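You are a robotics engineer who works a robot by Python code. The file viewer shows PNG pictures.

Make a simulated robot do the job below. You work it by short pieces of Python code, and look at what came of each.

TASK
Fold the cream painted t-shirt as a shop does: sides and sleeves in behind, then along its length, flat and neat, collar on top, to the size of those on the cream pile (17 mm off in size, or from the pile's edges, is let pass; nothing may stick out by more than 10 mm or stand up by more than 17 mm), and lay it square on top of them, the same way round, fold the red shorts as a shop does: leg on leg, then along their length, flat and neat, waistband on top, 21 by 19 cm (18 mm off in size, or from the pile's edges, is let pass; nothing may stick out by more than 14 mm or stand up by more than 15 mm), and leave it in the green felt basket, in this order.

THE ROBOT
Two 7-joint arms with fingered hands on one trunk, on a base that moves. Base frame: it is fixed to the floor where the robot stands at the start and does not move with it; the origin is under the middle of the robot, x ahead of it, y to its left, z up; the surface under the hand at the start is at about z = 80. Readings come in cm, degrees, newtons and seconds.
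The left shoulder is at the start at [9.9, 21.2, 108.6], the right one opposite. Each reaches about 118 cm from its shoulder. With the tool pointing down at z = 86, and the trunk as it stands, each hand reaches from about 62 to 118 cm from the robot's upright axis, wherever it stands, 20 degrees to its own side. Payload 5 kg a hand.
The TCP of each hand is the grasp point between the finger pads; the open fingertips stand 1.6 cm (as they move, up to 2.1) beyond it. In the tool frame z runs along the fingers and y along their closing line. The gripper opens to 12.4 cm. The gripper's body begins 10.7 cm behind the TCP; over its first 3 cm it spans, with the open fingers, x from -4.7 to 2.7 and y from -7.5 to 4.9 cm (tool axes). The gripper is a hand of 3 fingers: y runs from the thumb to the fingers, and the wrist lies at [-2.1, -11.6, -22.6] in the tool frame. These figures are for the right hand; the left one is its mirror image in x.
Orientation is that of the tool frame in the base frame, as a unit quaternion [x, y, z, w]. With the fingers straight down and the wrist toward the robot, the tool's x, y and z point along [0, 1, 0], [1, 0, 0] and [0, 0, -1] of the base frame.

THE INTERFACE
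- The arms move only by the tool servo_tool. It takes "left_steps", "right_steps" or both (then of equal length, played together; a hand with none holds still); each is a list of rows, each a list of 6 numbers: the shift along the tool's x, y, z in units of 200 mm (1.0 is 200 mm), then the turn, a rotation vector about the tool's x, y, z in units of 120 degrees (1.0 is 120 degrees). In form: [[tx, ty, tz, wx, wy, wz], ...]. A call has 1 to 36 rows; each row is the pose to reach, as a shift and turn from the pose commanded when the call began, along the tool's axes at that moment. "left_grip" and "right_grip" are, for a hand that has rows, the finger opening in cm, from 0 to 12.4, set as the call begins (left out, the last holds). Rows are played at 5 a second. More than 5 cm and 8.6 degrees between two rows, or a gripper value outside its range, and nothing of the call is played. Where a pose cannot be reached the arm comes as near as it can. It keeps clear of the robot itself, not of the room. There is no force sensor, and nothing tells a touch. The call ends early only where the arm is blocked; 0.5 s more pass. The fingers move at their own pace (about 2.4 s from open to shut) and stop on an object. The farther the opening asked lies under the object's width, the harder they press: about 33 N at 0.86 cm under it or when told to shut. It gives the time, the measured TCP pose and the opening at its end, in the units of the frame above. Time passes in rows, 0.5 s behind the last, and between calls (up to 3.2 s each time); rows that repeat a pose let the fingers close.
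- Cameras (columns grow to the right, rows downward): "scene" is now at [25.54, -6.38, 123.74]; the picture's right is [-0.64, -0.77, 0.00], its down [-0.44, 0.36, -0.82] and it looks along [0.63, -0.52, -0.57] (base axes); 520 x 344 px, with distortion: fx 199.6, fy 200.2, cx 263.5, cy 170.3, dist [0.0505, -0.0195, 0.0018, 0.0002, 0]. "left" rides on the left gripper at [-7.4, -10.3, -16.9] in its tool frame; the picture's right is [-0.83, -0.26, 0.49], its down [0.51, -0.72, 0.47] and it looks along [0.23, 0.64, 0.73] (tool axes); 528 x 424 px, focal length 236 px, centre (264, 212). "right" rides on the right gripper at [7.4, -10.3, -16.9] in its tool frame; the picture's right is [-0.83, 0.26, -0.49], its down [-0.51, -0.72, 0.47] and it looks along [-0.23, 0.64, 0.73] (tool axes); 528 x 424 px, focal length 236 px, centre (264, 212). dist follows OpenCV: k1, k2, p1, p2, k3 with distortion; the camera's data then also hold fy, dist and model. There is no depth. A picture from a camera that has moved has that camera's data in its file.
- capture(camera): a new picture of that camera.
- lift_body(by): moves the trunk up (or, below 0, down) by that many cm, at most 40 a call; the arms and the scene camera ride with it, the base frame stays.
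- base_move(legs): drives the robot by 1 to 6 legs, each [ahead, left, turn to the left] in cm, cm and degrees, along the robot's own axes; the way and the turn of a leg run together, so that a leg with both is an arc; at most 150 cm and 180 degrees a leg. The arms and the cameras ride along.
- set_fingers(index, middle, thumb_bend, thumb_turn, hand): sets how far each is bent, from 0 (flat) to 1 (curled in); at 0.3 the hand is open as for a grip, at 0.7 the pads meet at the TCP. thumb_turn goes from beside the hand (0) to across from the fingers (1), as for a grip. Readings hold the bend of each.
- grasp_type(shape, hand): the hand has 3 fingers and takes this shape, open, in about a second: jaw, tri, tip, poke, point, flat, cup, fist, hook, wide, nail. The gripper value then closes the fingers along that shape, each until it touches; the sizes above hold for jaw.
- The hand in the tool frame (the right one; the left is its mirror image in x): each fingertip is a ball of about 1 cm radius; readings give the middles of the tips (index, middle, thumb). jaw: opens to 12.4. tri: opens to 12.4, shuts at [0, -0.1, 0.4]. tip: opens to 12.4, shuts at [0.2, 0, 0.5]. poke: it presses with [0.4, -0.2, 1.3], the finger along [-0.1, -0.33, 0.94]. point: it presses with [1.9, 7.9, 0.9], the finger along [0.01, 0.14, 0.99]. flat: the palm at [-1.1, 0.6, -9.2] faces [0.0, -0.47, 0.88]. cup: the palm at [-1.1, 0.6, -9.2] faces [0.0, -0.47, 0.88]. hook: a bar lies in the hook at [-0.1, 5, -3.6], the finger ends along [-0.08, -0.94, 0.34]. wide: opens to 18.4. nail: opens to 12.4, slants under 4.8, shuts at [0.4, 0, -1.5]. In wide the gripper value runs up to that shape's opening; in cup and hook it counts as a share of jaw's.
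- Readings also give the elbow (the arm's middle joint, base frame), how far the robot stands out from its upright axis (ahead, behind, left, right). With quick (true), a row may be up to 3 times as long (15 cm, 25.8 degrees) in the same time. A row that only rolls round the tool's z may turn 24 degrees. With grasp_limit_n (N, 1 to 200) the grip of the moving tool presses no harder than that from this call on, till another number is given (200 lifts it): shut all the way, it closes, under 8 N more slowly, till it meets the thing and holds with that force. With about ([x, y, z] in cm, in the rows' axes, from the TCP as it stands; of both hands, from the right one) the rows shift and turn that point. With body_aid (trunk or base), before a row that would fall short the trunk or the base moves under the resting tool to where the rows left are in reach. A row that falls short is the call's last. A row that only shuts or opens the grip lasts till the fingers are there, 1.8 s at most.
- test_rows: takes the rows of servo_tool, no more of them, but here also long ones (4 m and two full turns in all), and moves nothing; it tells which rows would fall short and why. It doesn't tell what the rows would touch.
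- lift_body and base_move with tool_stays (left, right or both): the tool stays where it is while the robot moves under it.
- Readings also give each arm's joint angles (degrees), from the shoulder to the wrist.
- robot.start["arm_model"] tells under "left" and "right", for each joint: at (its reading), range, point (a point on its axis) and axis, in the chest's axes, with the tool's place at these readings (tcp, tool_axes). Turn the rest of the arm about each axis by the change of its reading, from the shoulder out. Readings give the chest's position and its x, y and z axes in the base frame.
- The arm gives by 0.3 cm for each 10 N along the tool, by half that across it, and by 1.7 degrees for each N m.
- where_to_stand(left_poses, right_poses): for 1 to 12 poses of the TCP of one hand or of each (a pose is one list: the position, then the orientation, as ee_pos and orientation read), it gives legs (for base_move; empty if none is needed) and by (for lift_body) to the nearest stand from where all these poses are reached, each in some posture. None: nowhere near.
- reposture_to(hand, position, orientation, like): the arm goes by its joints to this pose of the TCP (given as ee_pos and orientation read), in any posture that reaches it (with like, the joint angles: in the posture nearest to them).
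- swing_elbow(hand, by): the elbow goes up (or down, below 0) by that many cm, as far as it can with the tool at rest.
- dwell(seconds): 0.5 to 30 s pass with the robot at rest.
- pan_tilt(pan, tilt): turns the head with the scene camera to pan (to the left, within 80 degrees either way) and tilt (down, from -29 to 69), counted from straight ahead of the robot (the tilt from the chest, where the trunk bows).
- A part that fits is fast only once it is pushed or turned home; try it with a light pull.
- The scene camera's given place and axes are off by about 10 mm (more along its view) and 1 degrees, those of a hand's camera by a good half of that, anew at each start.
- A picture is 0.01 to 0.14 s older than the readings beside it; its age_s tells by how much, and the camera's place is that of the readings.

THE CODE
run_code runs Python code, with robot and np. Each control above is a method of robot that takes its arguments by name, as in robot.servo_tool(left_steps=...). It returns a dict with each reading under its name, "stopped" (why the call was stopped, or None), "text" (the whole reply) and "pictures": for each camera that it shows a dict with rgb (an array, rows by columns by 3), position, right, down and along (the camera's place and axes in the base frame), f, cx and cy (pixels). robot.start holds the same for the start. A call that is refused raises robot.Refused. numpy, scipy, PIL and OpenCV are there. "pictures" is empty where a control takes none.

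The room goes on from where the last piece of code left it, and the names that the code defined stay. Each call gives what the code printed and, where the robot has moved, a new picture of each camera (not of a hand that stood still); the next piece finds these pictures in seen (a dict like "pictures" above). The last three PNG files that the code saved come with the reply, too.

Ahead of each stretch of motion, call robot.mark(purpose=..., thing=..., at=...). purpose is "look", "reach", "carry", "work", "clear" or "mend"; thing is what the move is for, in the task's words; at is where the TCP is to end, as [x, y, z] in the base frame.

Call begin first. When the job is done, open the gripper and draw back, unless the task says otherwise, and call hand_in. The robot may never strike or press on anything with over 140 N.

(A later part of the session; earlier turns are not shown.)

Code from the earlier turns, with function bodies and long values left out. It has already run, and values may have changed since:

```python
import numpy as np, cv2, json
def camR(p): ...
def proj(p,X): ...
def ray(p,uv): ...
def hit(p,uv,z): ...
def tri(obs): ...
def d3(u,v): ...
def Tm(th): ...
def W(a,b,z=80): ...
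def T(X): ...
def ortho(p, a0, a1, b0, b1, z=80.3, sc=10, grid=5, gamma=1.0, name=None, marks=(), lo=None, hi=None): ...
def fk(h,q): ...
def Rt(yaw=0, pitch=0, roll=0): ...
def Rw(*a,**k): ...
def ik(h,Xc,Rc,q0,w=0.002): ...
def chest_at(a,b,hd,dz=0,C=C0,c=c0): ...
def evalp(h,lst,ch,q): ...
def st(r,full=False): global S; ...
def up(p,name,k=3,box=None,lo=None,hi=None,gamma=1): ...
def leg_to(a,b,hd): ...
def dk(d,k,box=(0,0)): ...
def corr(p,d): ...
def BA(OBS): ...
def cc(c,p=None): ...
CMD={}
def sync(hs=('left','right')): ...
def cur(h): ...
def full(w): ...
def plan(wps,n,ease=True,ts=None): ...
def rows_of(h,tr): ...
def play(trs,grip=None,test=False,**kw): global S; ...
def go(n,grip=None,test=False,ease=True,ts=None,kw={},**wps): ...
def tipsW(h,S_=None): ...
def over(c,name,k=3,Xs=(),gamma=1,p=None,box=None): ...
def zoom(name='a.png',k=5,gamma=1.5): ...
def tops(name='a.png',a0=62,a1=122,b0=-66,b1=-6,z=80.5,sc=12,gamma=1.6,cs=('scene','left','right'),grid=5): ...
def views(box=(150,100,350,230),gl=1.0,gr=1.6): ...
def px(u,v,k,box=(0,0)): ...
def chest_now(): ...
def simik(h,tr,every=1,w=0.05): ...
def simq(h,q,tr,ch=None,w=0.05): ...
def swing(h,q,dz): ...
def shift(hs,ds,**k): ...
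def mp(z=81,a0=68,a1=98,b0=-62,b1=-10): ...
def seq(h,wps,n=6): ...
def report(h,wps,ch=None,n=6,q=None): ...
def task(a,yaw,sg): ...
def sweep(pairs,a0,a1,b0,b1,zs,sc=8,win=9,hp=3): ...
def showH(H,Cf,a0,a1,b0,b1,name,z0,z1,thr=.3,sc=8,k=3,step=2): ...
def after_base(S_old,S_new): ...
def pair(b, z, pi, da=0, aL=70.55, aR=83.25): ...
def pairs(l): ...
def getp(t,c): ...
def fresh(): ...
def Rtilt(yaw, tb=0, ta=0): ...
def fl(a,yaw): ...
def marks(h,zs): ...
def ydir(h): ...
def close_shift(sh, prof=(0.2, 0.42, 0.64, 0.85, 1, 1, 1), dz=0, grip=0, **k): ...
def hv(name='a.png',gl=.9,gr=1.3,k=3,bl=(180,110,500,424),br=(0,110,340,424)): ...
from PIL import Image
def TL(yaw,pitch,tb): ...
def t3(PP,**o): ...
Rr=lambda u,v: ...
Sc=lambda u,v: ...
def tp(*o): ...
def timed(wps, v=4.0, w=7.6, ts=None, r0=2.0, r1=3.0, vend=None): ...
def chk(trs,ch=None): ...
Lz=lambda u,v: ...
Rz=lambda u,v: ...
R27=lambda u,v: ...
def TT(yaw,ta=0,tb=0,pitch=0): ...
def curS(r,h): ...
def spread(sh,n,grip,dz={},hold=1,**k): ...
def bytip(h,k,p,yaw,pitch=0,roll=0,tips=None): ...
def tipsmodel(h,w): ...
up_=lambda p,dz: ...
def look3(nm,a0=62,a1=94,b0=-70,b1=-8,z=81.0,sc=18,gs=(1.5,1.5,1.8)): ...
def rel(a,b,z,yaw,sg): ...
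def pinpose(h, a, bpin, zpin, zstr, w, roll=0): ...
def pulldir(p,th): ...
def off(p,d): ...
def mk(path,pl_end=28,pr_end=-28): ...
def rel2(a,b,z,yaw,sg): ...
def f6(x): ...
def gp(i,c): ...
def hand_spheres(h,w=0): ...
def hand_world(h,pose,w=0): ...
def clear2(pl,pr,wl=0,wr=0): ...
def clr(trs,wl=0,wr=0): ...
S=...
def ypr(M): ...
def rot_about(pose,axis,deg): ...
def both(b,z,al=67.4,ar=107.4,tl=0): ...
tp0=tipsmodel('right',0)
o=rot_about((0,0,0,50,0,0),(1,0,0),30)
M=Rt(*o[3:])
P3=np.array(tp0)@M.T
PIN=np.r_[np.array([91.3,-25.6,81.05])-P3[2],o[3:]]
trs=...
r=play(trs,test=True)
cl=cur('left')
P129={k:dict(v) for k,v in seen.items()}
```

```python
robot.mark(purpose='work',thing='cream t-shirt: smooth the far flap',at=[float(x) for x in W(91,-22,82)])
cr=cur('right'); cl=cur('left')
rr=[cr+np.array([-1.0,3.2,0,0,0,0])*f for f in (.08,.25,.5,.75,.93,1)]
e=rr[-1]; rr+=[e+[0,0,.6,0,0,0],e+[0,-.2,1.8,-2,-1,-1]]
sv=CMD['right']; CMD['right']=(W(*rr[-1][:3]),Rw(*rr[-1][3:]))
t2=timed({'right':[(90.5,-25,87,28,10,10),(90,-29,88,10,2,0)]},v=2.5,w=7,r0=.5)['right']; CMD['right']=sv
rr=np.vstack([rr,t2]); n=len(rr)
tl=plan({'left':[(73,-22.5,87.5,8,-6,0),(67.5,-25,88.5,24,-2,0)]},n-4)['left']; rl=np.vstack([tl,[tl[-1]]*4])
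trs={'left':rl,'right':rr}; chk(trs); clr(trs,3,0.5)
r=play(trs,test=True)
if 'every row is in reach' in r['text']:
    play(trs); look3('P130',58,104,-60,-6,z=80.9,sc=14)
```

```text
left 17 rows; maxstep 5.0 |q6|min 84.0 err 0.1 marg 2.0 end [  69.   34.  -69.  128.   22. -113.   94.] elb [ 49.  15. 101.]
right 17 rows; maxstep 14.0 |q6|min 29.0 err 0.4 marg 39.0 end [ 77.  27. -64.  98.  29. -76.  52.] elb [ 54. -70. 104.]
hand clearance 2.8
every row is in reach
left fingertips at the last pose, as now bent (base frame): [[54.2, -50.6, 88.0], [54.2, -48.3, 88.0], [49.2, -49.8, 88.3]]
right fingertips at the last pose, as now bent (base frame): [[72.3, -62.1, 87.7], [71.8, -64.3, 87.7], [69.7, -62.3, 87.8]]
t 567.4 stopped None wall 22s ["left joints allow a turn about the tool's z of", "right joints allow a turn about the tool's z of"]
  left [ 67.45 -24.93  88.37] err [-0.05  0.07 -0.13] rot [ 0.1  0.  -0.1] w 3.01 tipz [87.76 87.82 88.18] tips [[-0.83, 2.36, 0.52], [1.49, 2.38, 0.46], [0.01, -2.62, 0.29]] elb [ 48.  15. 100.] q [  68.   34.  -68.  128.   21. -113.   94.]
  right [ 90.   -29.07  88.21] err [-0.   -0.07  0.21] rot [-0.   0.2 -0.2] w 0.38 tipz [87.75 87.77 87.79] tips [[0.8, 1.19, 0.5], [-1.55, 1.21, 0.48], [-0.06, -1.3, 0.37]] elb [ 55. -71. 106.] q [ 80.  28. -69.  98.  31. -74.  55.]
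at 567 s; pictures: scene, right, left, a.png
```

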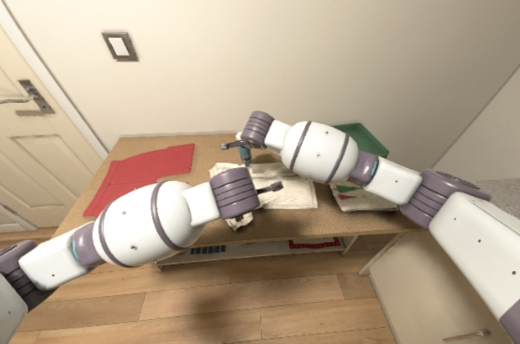

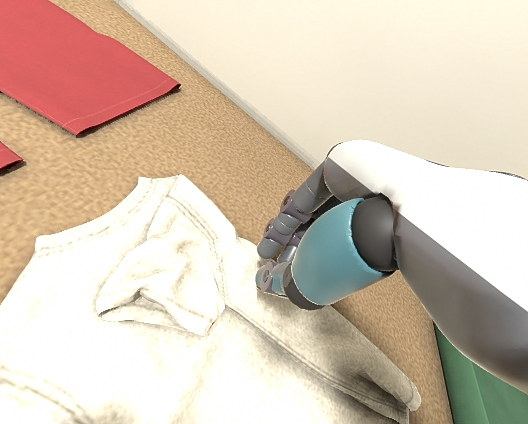

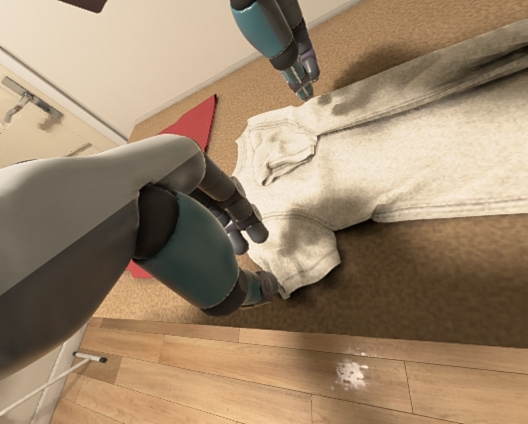

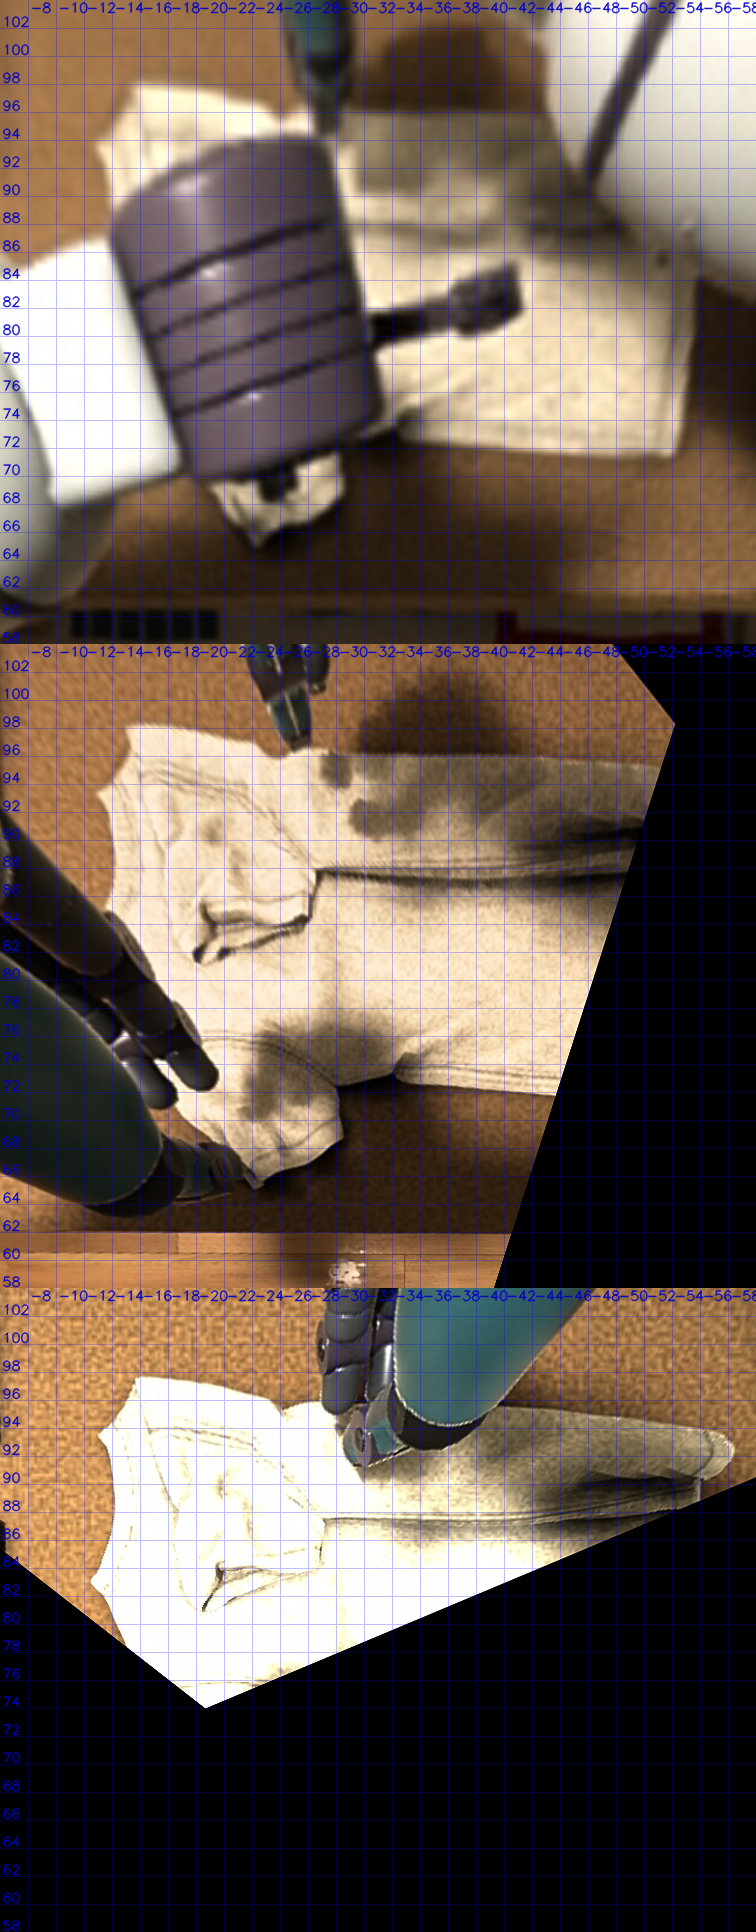

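```python
over('right','b.png',5,gamma=2.2,p=P130['right'],box=(60,160,450,424))
over('left','c.png',6,gamma=1.5,p=P130['left'],box=(215,10,528,320))
```

```text
at 567 s; pictures: b.png, c.png
```

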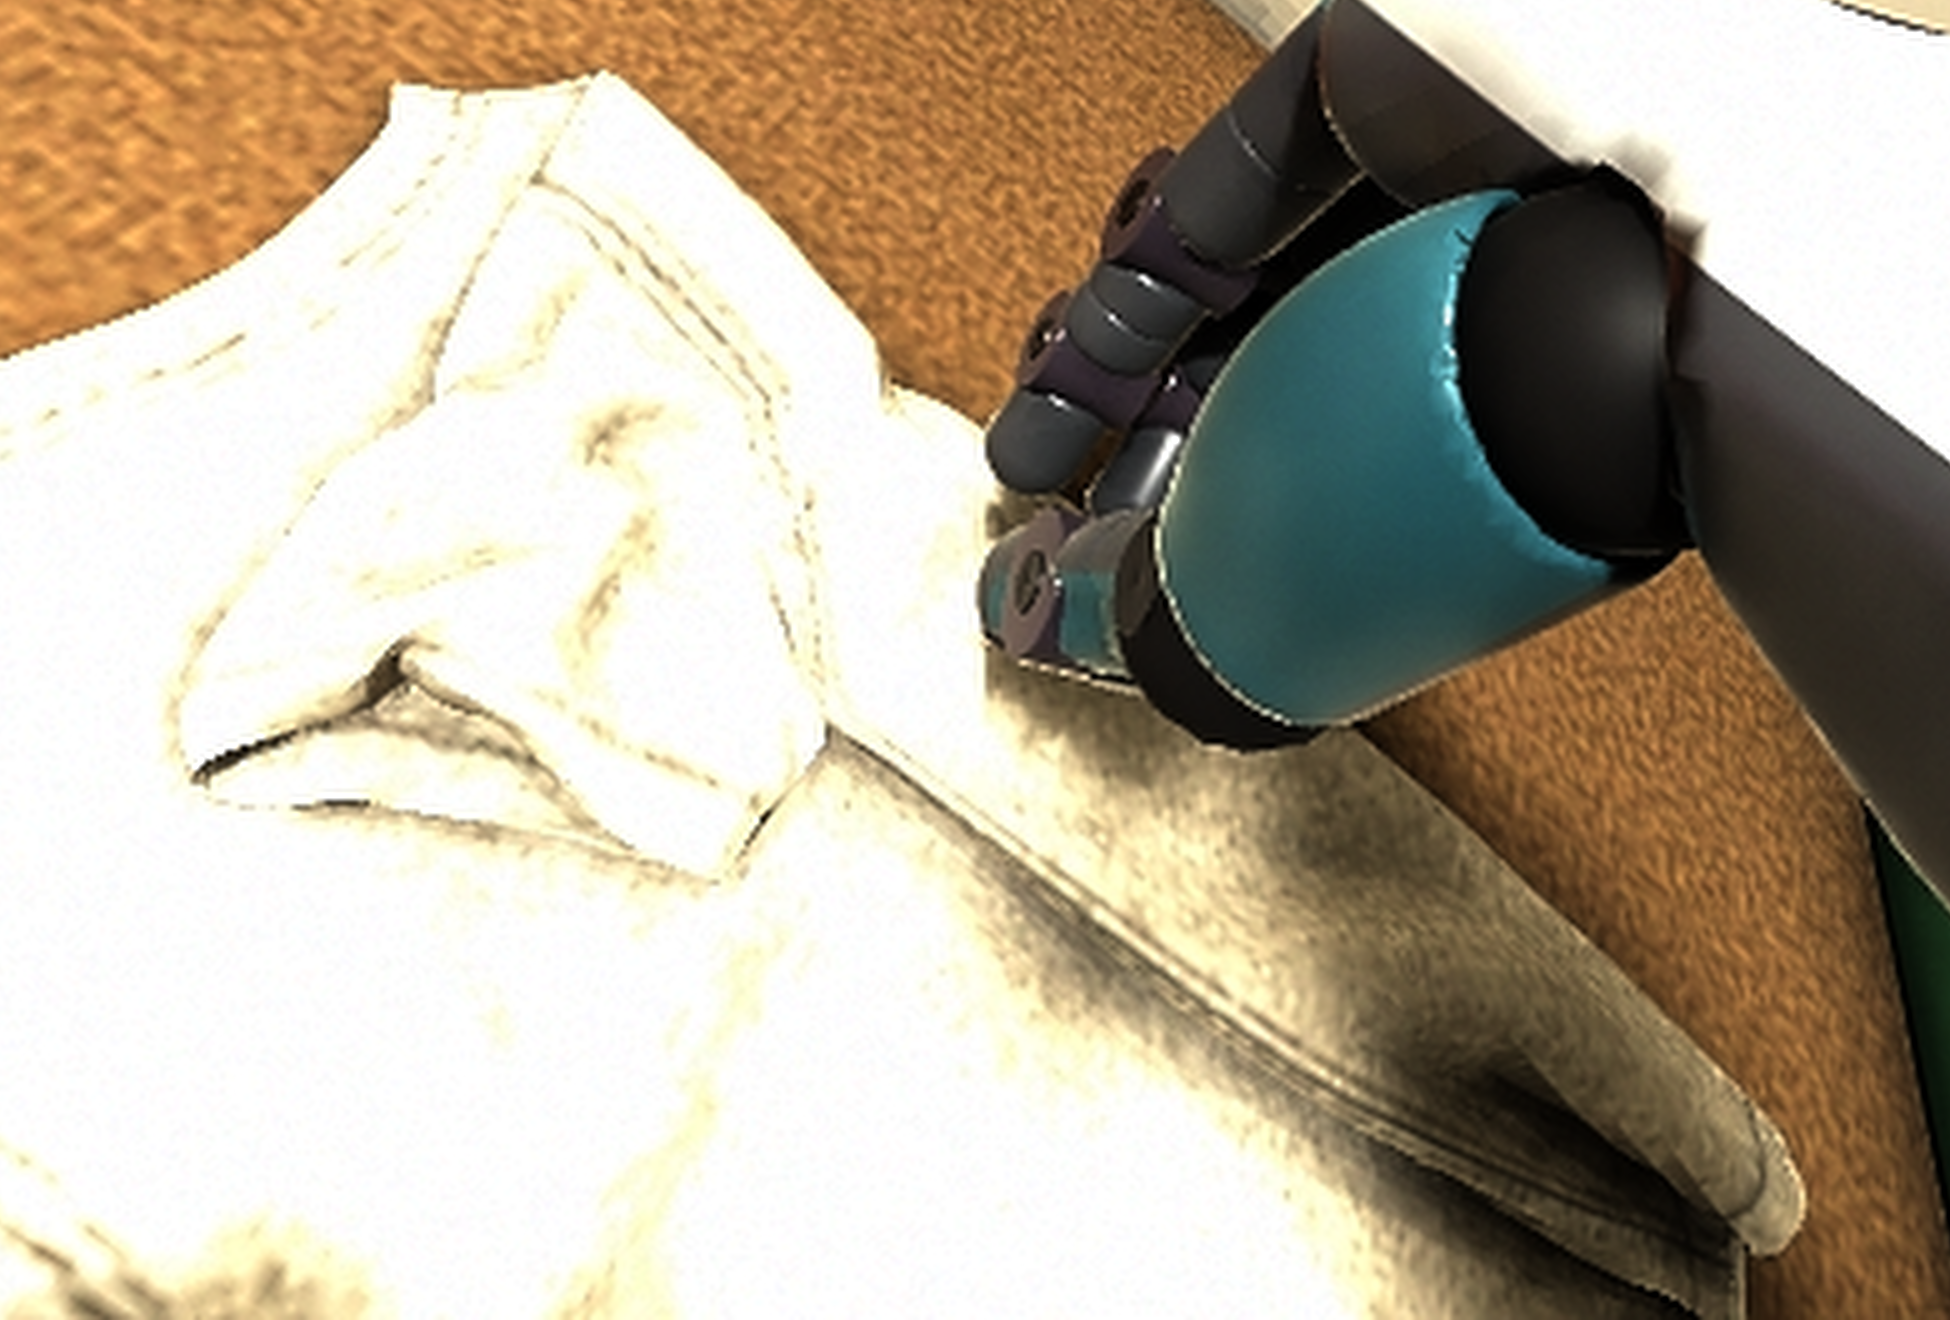

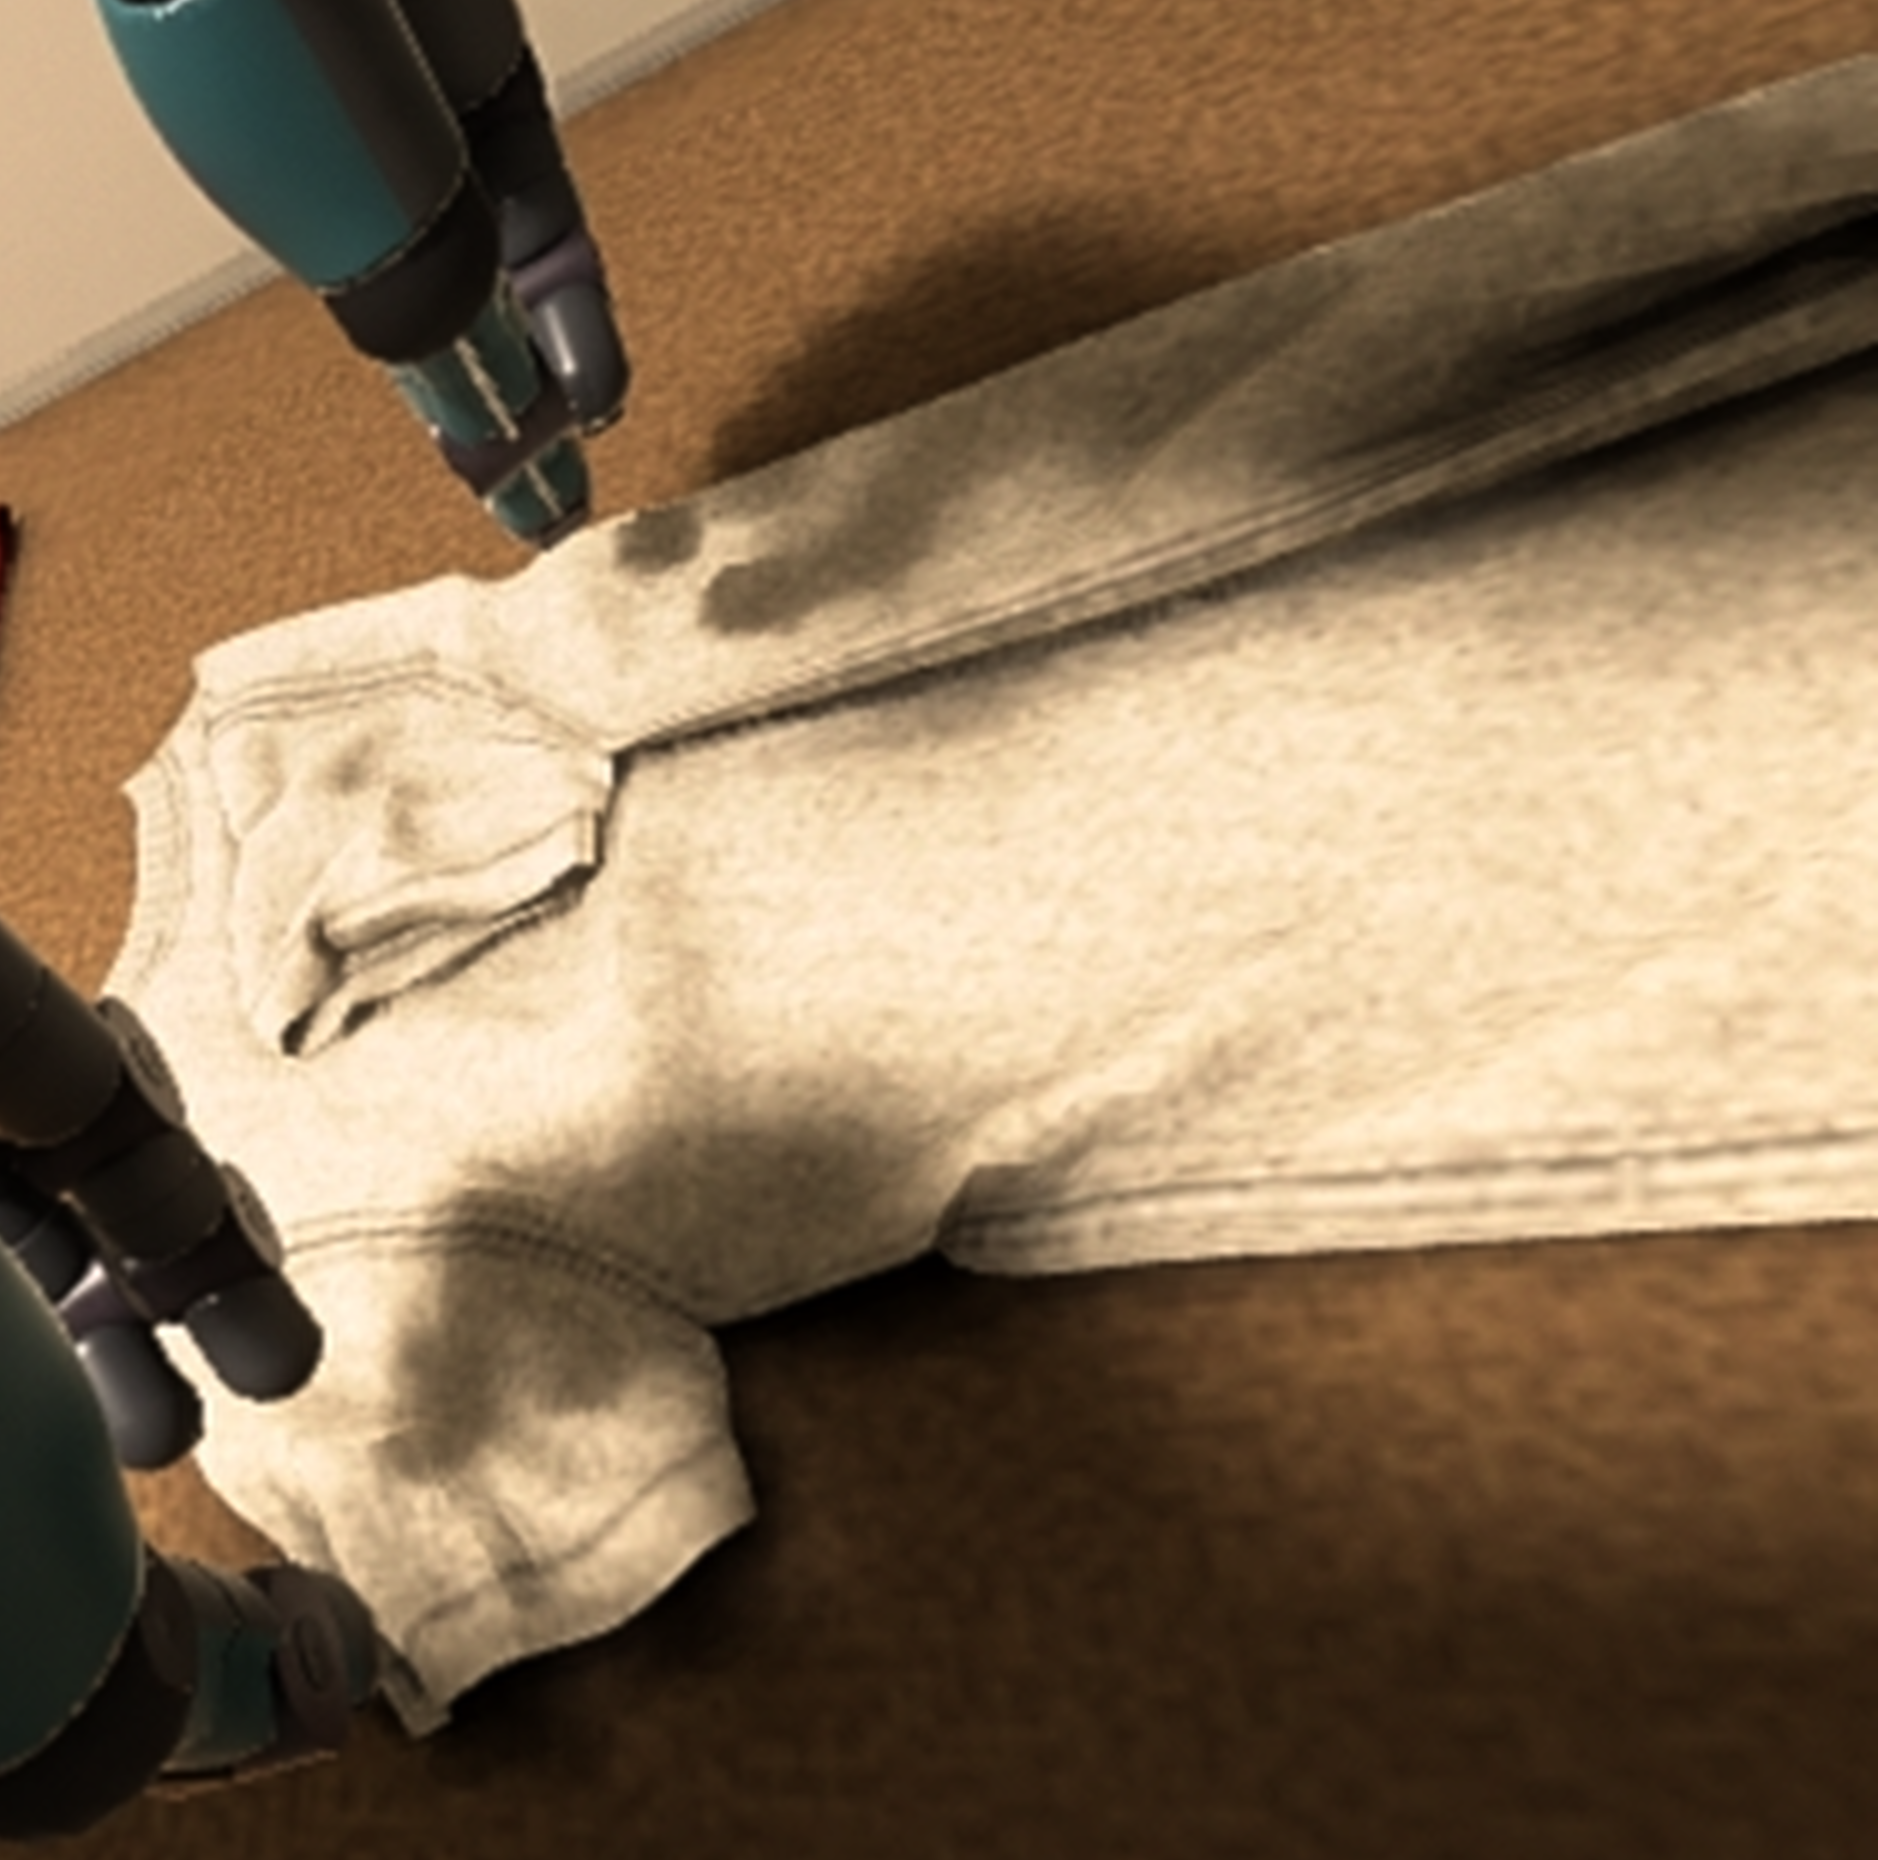

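```python
robot.mark(purpose='work',thing='cream t-shirt: flatten the far fold at the hem',at=[float(x) for x in W(93.8,-53.3,81.6)])
t1=timed({'right':[(88.8,-39,85.3,5,0,0),(88.5,-44.5,82.6,2,0,0),(89.6,-47.5,82.0,0,0,0),(91.8,-51,81.85,0,0,0),(93.8,-53.2,81.6,0,0,0)]},v=2.6,vend=0.7)['right']
e=t1[-1]; t1=np.vstack([t1,[e+[0,0,-.15,0,0,0],e+[0,0,-.15,0,0,0]]])
chk({'right':t1}); play({'right':t1})
robot.mark(purpose='reach',thing='cream t-shirt: near cuff and near hem corner',at=[float(x) for x in W(72,-51.5,81.4)])
trs=timed({'right':[(93.6,-53.2,84,0,0,0),(87,-52.5,87.5,0,0,0),(74,-51.5,87.2,0,-2,0)],'left':[(67.4,-25.3,87.9,22,-2,0),(67.3,-25.8,87,19,-2,0),(67.2,-26.1,86,16,-2,0)]},v=3.4,ts=[.2,.5,1],r0=2.5)
chk(trs); play(trs,grip={'right':3.6,'left':3.6})
look3('P131',58,104,-60,-6,z=80.7,sc=14)
```

```text
right 17 rows; maxstep 2.0 |q6|min 61.0 err 0.0 marg 41.0 end [ 75.  45. -65.  92.  37. -61.  50.] elb [ 47. -82. 108.]
t 571.3 stopped None wall 29s ["right joints allow a turn about the tool's z of"]
  right [ 93.82 -53.32  81.9 ] err [ 0.02 -0.12  0.45] rot [ 0.1  0.3 -0.1] w 0.31 tipz [81.48 81.38 81.53] tips [[0.96, 1.19, 0.42], [-1.59, 1.14, 0.51], [-0.06, -1.3, 0.37]] elb [ 47. -83. 107.] q [ 75.  45. -65.  92.  37. -61.  50.]
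right 10 rows; maxstep 6.0 |q6|min 62.0 err 0.1 marg 20.0 end [ 69.  59. -64. 124.  34. -74.  64.] elb [ 38. -90. 111.]
left 10 rows; maxstep 1.0 |q6|min 106.0 err 0.0 marg 2.0 end [  69.   35.  -72.  127.   20. -106.   90.] elb [ 48.  16. 101.]
t 573.8 stopped None wall 13s ["left joints allow a turn about the tool's z of", "right joints allow a turn about the tool's z of"]
  right [ 73.96 -51.49  87.27] err [-0.04  0.01  0.07] rot [-0.3 -0.   0.2] w 3.66 tipz [86.68 86.71 86.96] tips [[0.77, 2.83, 0.51], [-1.56, 2.92, 0.48], [-0.04, -2.88, 0.39]] elb [ 39. -91. 110.] q [ 68.  59. -64. 125.  34. -75.  65.]
  left [ 66.96 -26.04  86.07] err [-0.24  0.06  0.07] rot [-0.1  0.1 -0.1] w 3.6 tipz [85.47 85.49 85.8 ] tips [[-0.76, 2.84, 0.51], [1.55, 2.83, 0.49], [-0.06, -2.79, 0.36]] elb [ 48.  16. 100.] q [  68.   35.  -71.  128.   19. -106.   89.]
at 574 s; pictures: scene, right, left, a.png
```

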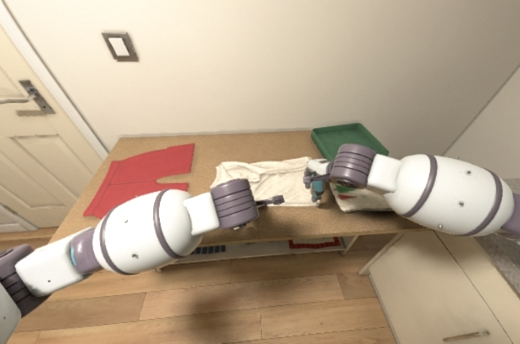

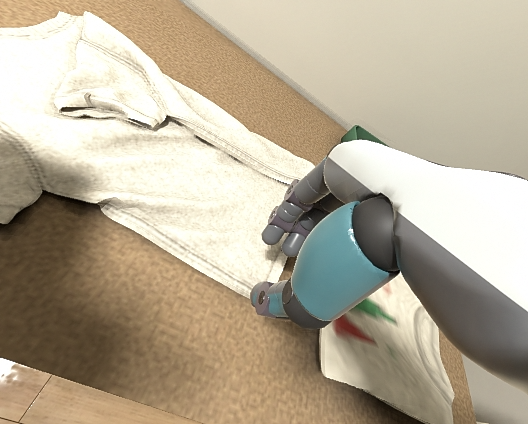

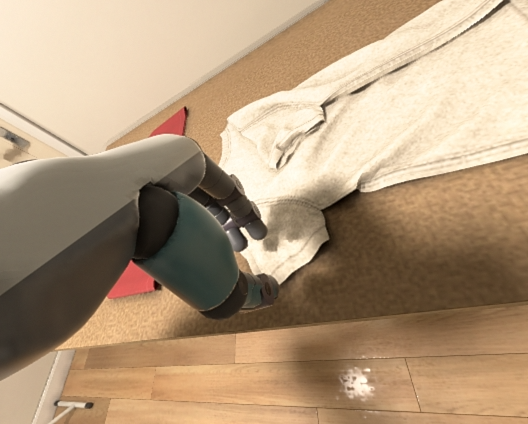

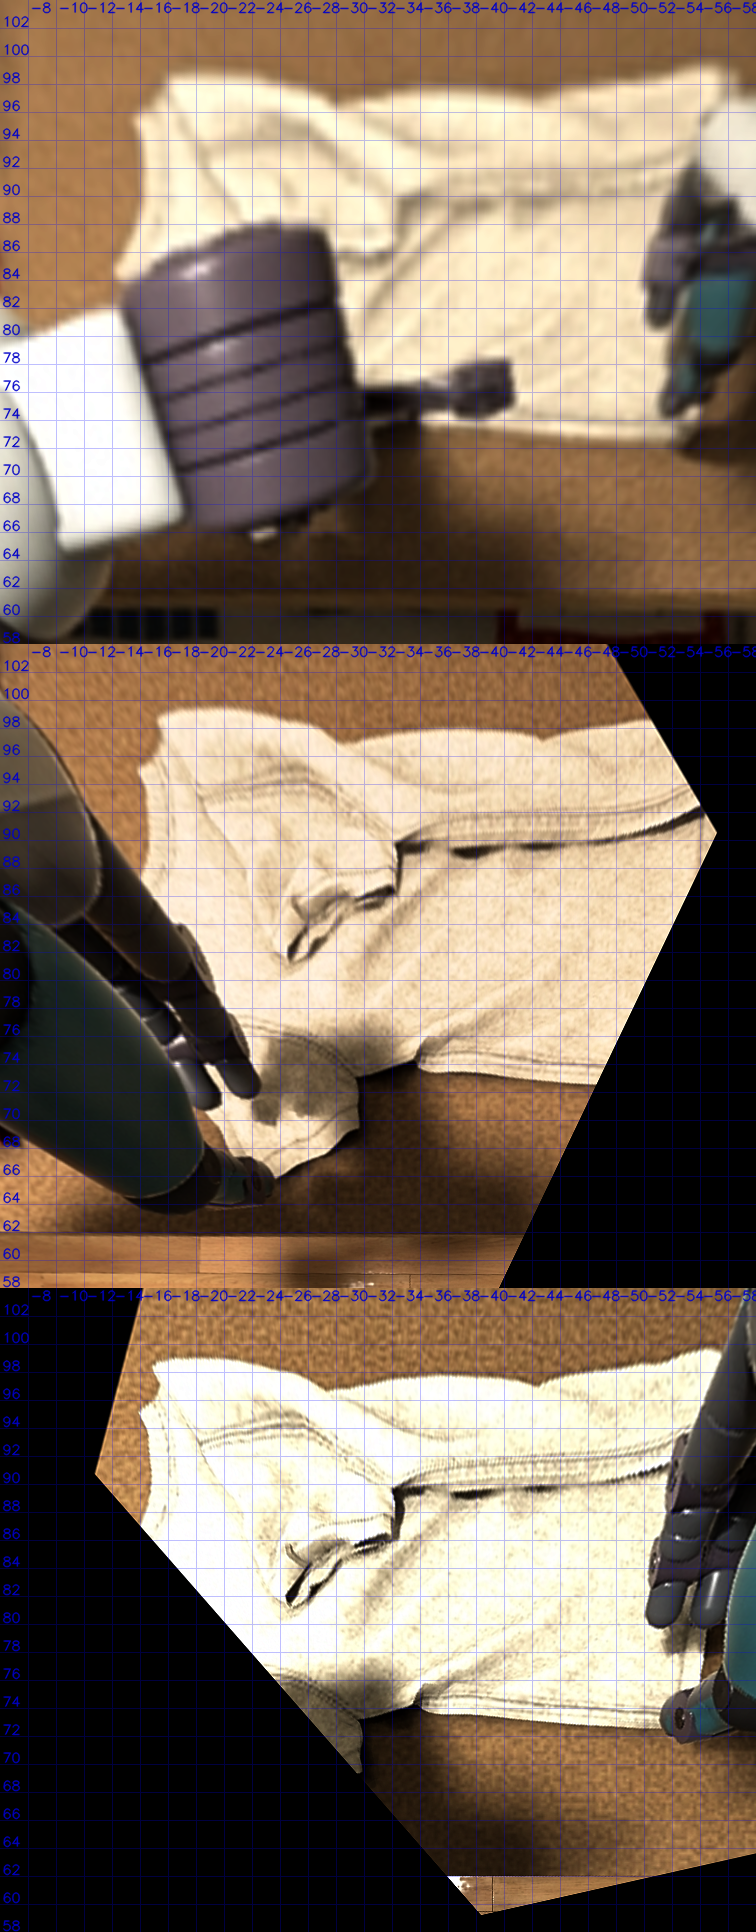

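```python
L0=(67.4,-27.2,81.45,16,3,0); R0=(73.1,-52.4,81.42,0,3,0)
trs=timed({'left':[(67.35,-27,84,16,1,0),L0],'right':[(73.2,-52.3,84.2,0,2,0),R0]},v=2.0,vend=0.7,r0=1.5)
chk(trs); play(trs)
look3('P132',60,84,-60,-18,z=80.6,sc=18)
```

```text
left 7 rows; maxstep 3.0 |q6|min 103.0 err 0.0 marg 9.0 end [  66.   33.  -77.  125.   10. -103.   91.] elb [47. 15. 99.]
right 7 rows; maxstep 4.0 |q6|min 67.0 err 0.1 marg 19.0 end [ 62.  60. -66. 124.  21. -67.  69.] elb [ 36. -91. 109.]
t 575.4 stopped None wall 8s ["left joints allow a turn about the tool's z of", "right joints allow a turn about the tool's z of"]
  left [ 67.37 -27.17  81.71] err [-0.03  0.03  0.26] rot [ 0.1 -0.4  0. ] w 3.6 tipz [81.35 81.35 81.21] tips [[-0.76, 2.84, 0.51], [1.55, 2.83, 0.49], [-0.06, -2.79, 0.36]] elb [46. 15. 99.] q [  66.   34.  -76.  125.   10. -102.   91.]
  right [ 73.18 -52.57  81.79] err [ 0.08 -0.17  0.37] rot [ 0.2 -0.1  0.2] w 3.66 tipz [81.42 81.46 81.36] tips [[0.77, 2.83, 0.51], [-1.56, 2.92, 0.48], [-0.01, -2.86, 0.29]] elb [ 36. -91. 109.] q [ 62.  60. -66. 124.  22. -68.  69.]
at 575 s; pictures: scene, right, left, a.png
```

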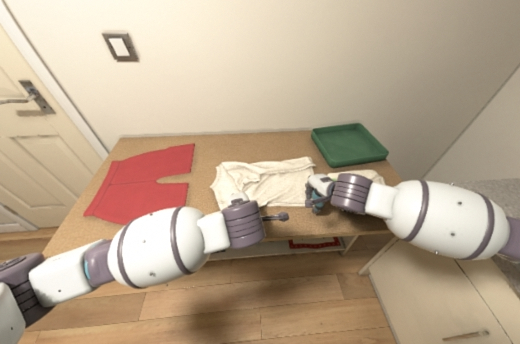

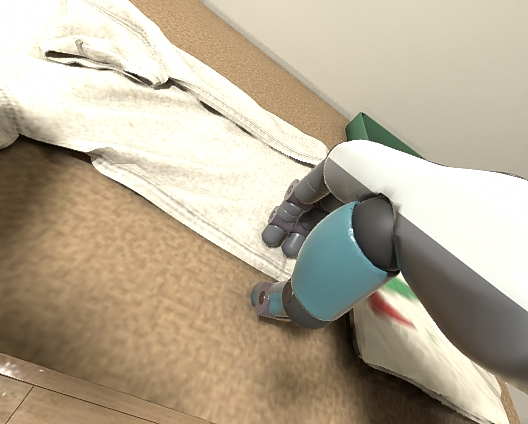

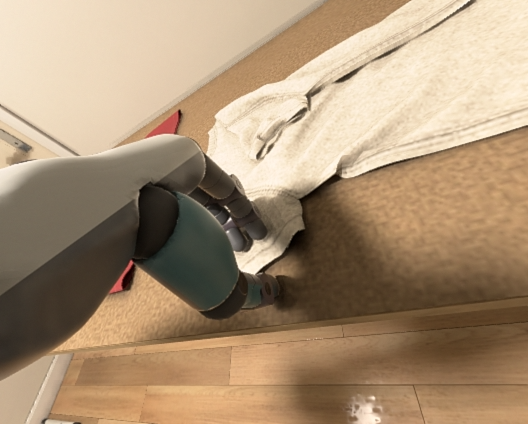

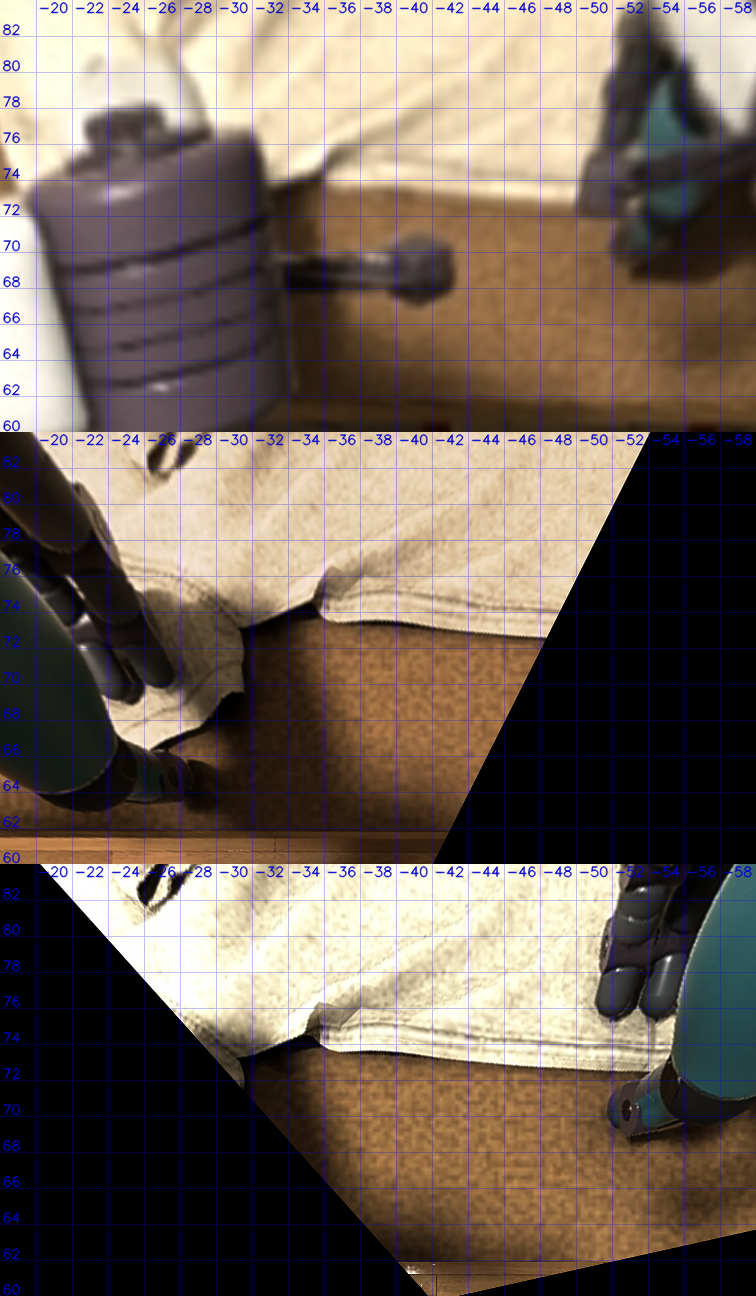

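```python
rows={}
for h in ('left','right'):
    c0=cur(h); y=ydir(h)*np.array([1,1,0])
    rows[h]=[c0+np.r_[y*(1.0*f)+np.array([0,0,.15*f]),0,1*min(1,2*f),0] for f in (.2,.42,.64,.85,1,1,1)]
    d={'left':np.array([-1.5,1.6,2.0,-3,-4,0]),'right':np.array([-.8,-1.0,1.9,0,-4,0])}[h]
    e=rows[h][-1]; rows[h]+=[e+d*np.array([f*f,f*f,f,f,f,f]) for f in (.25,.55,.8,.95,1)]
play(rows,grip=0,grasp_limit_n=10)
look3('P133',58,104,-60,-6,z=80.7,sc=14)
```

```text
t 578.3 stopped None wall 31s ["left joints allow a turn about the tool's z of", "right joints allow a turn about the tool's z of"]
  left [ 66.72 -25.3   83.73] err [-0.14  0.02  0.13] rot [-0.1 -0.1 -0. ] w 0.0 tipz [83.21 83.24 83.31] tips [[-0.91, 0.26, 0.52], [1.58, 0.3, 0.49], [0.1, -0.95, 0.42]] elb [ 46.  17. 100.] q [  67.   37.  -74.  128.   16. -101.   88.]
  right [ 73.4  -53.45  83.66] err [ 0.1  -0.05  0.19] rot [-0.2  0.1  0. ] w 0.0 tipz [83.18 83.19 83.26] tips [[0.83, 0.33, 0.48], [-1.54, 0.55, 0.47], [-0.14, -1.08, 0.4]] elb [ 36. -91. 110.] q [ 65.  61. -65. 124.  28. -69.  66.]
at 579 s; pictures: scene, right, left, a.png
```

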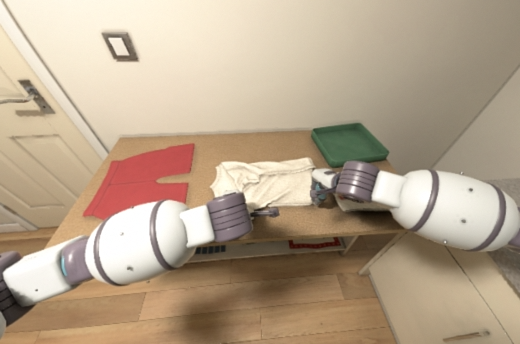

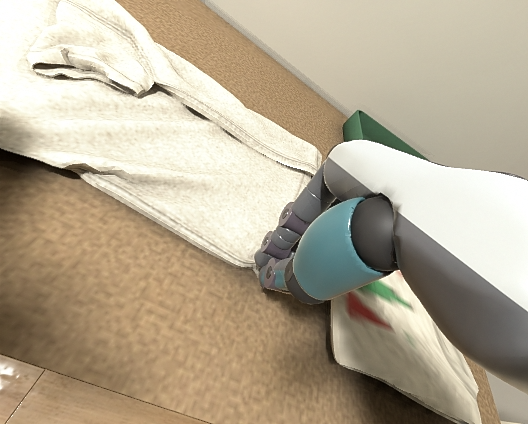

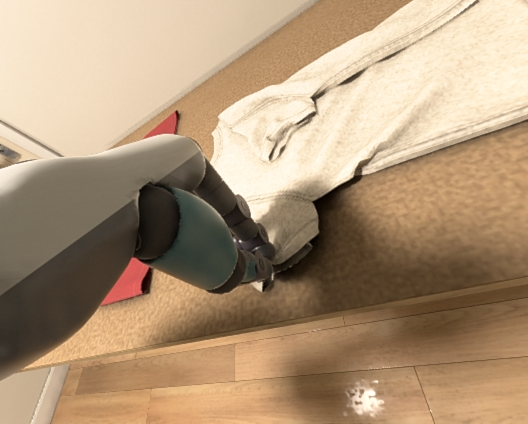

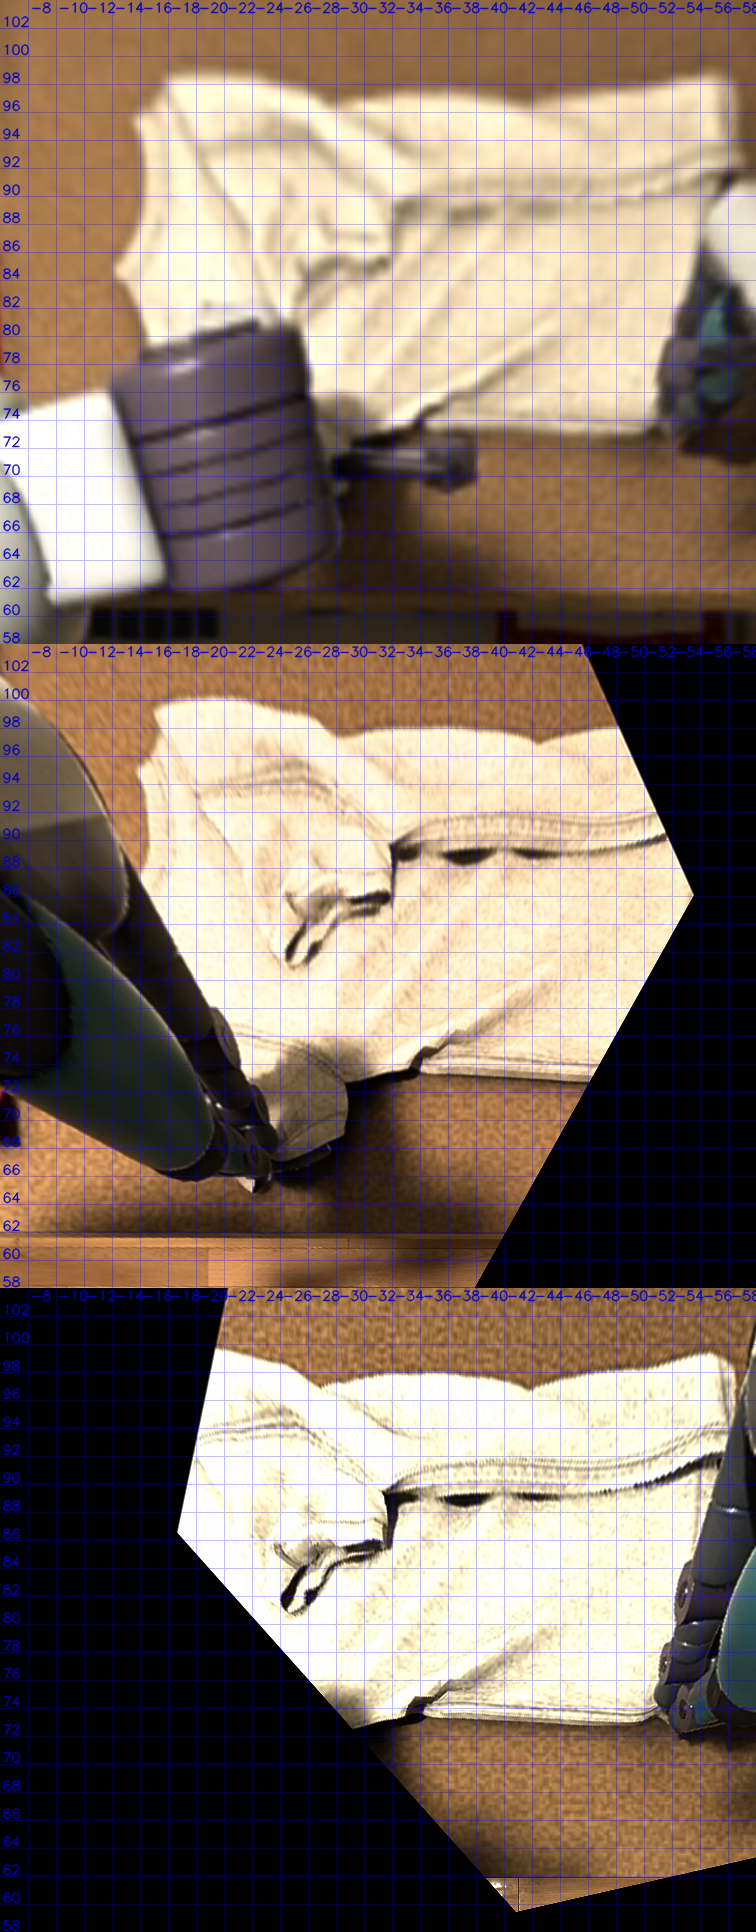

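```python
a=over('left',None,7,gamma=.9,p=P133['left'],box=(225,170,375,320)); b=over('right',None,7,gamma=1.5,p=P133['right'],box=(190,170,320,320))
Image.fromarray(np.hstack([a,b])).save('b.png')
```

```text
at 579 s; pictures: b.png
```

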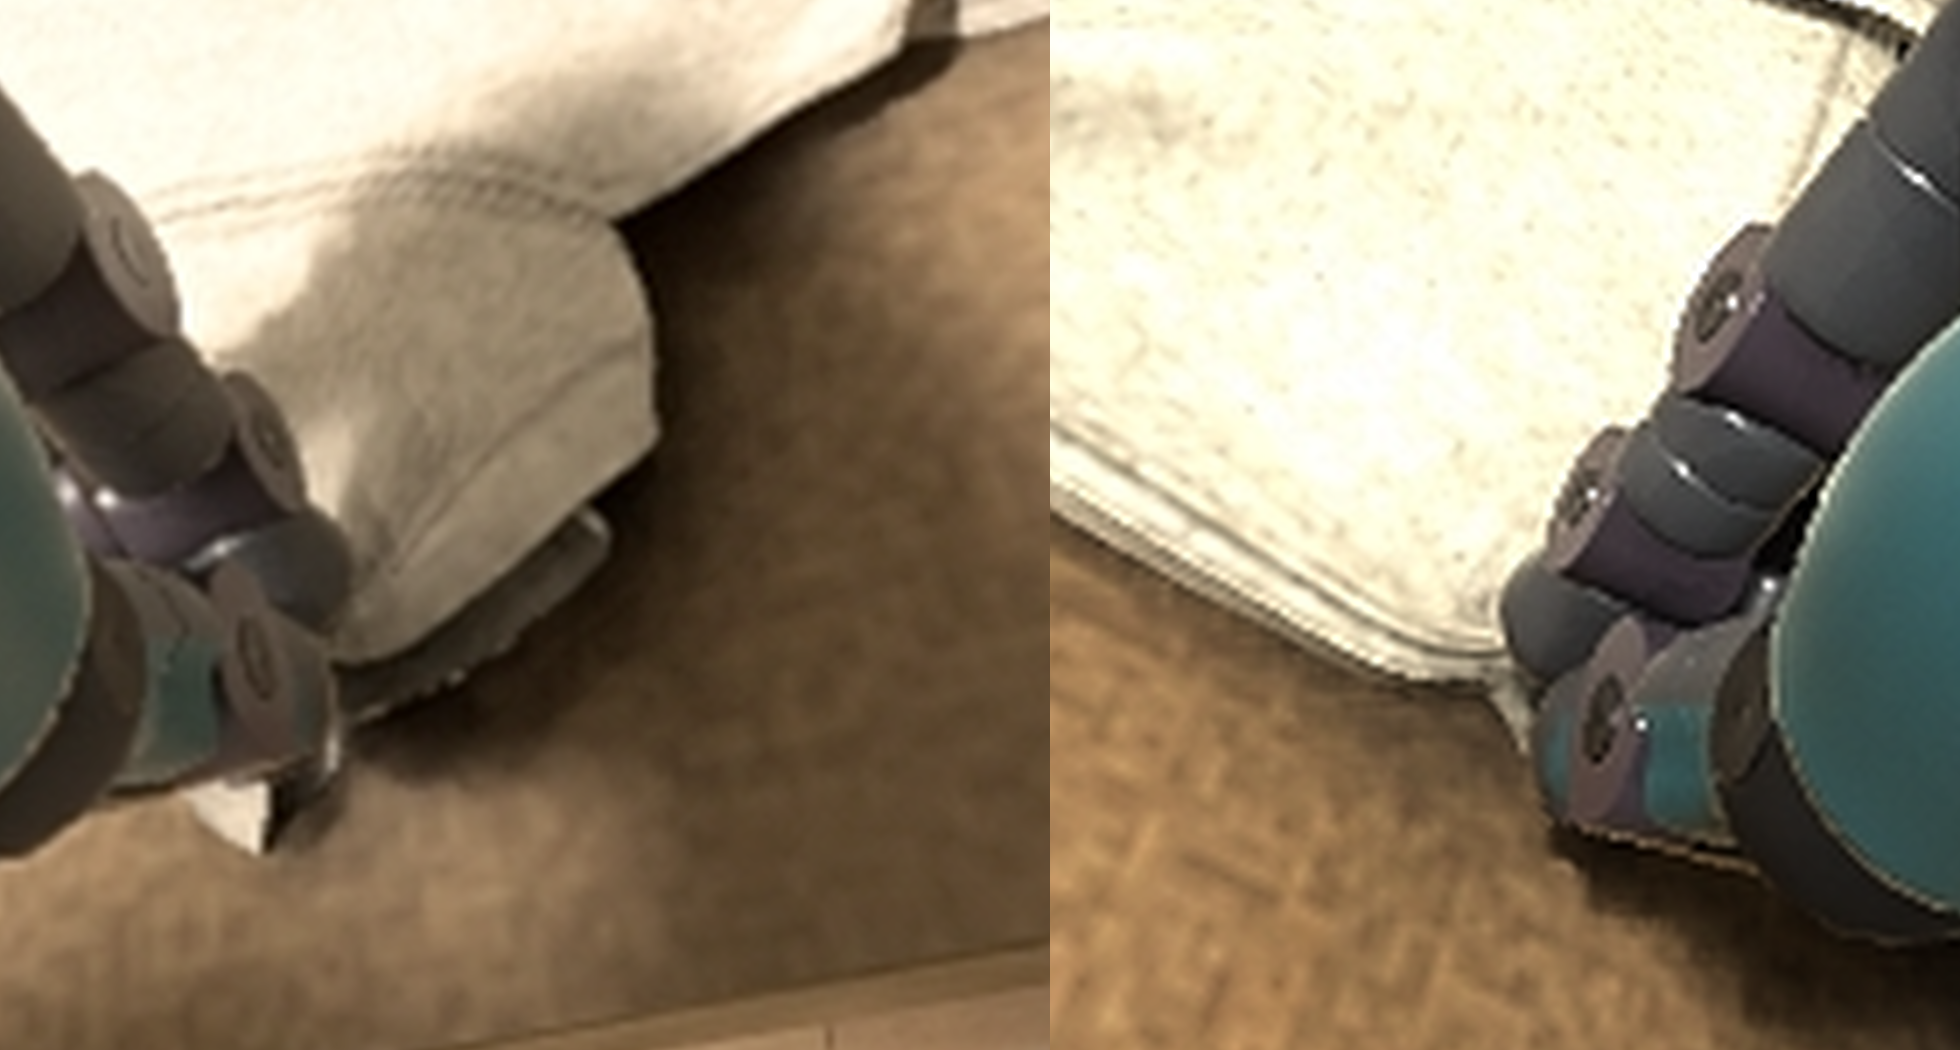

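```python
robot.mark(purpose='work',thing='cream t-shirt: fold near side and sleeve in',at=[float(x) for x in W(92,-26,84)])
trs=timed({'left':[(69.3,-24.3,87.5,8,-4,0)],'right':[(74.2,-54.6,85.6,0,-5,0)]},v=1.5,r0=1.5,r1=1.5)
chk(trs); play(trs)
look3('P134',58,104,-60,-6,z=80.7,sc=14)
```

```text
left 5 rows; maxstep 3.0 |q6|min 98.0 err 0.0 marg 14.0 end [ 71.  39. -70. 127.  27. -98.  81.] elb [ 48.  19. 104.]
right 5 rows; maxstep 3.0 |q6|min 69.0 err 0.0 marg 20.0 end [ 68.  61. -64. 122.  38. -72.  61.] elb [ 37. -92. 112.]
t 580.5 stopped None wall 32s ["left joints allow a turn about the tool's z of", "right joints allow a turn about the tool's z of"]
  left [ 69.17 -24.38  87.55] err [-0.13 -0.08  0.05] rot [-0.1 -0.  -0. ] w 0.0 tipz [87.01 87.04 87.2 ] tips [[-0.91, 0.26, 0.52], [1.58, 0.3, 0.49], [0.1, -0.95, 0.42]] elb [ 48.  18. 103.] q [ 71.  39. -69. 127.  26. -99.  81.]
  right [ 74.31 -54.69  85.82] err [ 0.11 -0.09  0.22] rot [ 0.1  0.3 -0.1] w 0.0 tipz [85.49 85.31 85.46] tips [[0.86, 0.18, 0.32], [-1.5, 0.46, 0.46], [-0.34, -1.09, 0.46]] elb [ 37. -92. 112.] q [ 69.  61. -65. 121.  39. -71.  61.]
at 581 s; pictures: scene, right, left, a.png
```

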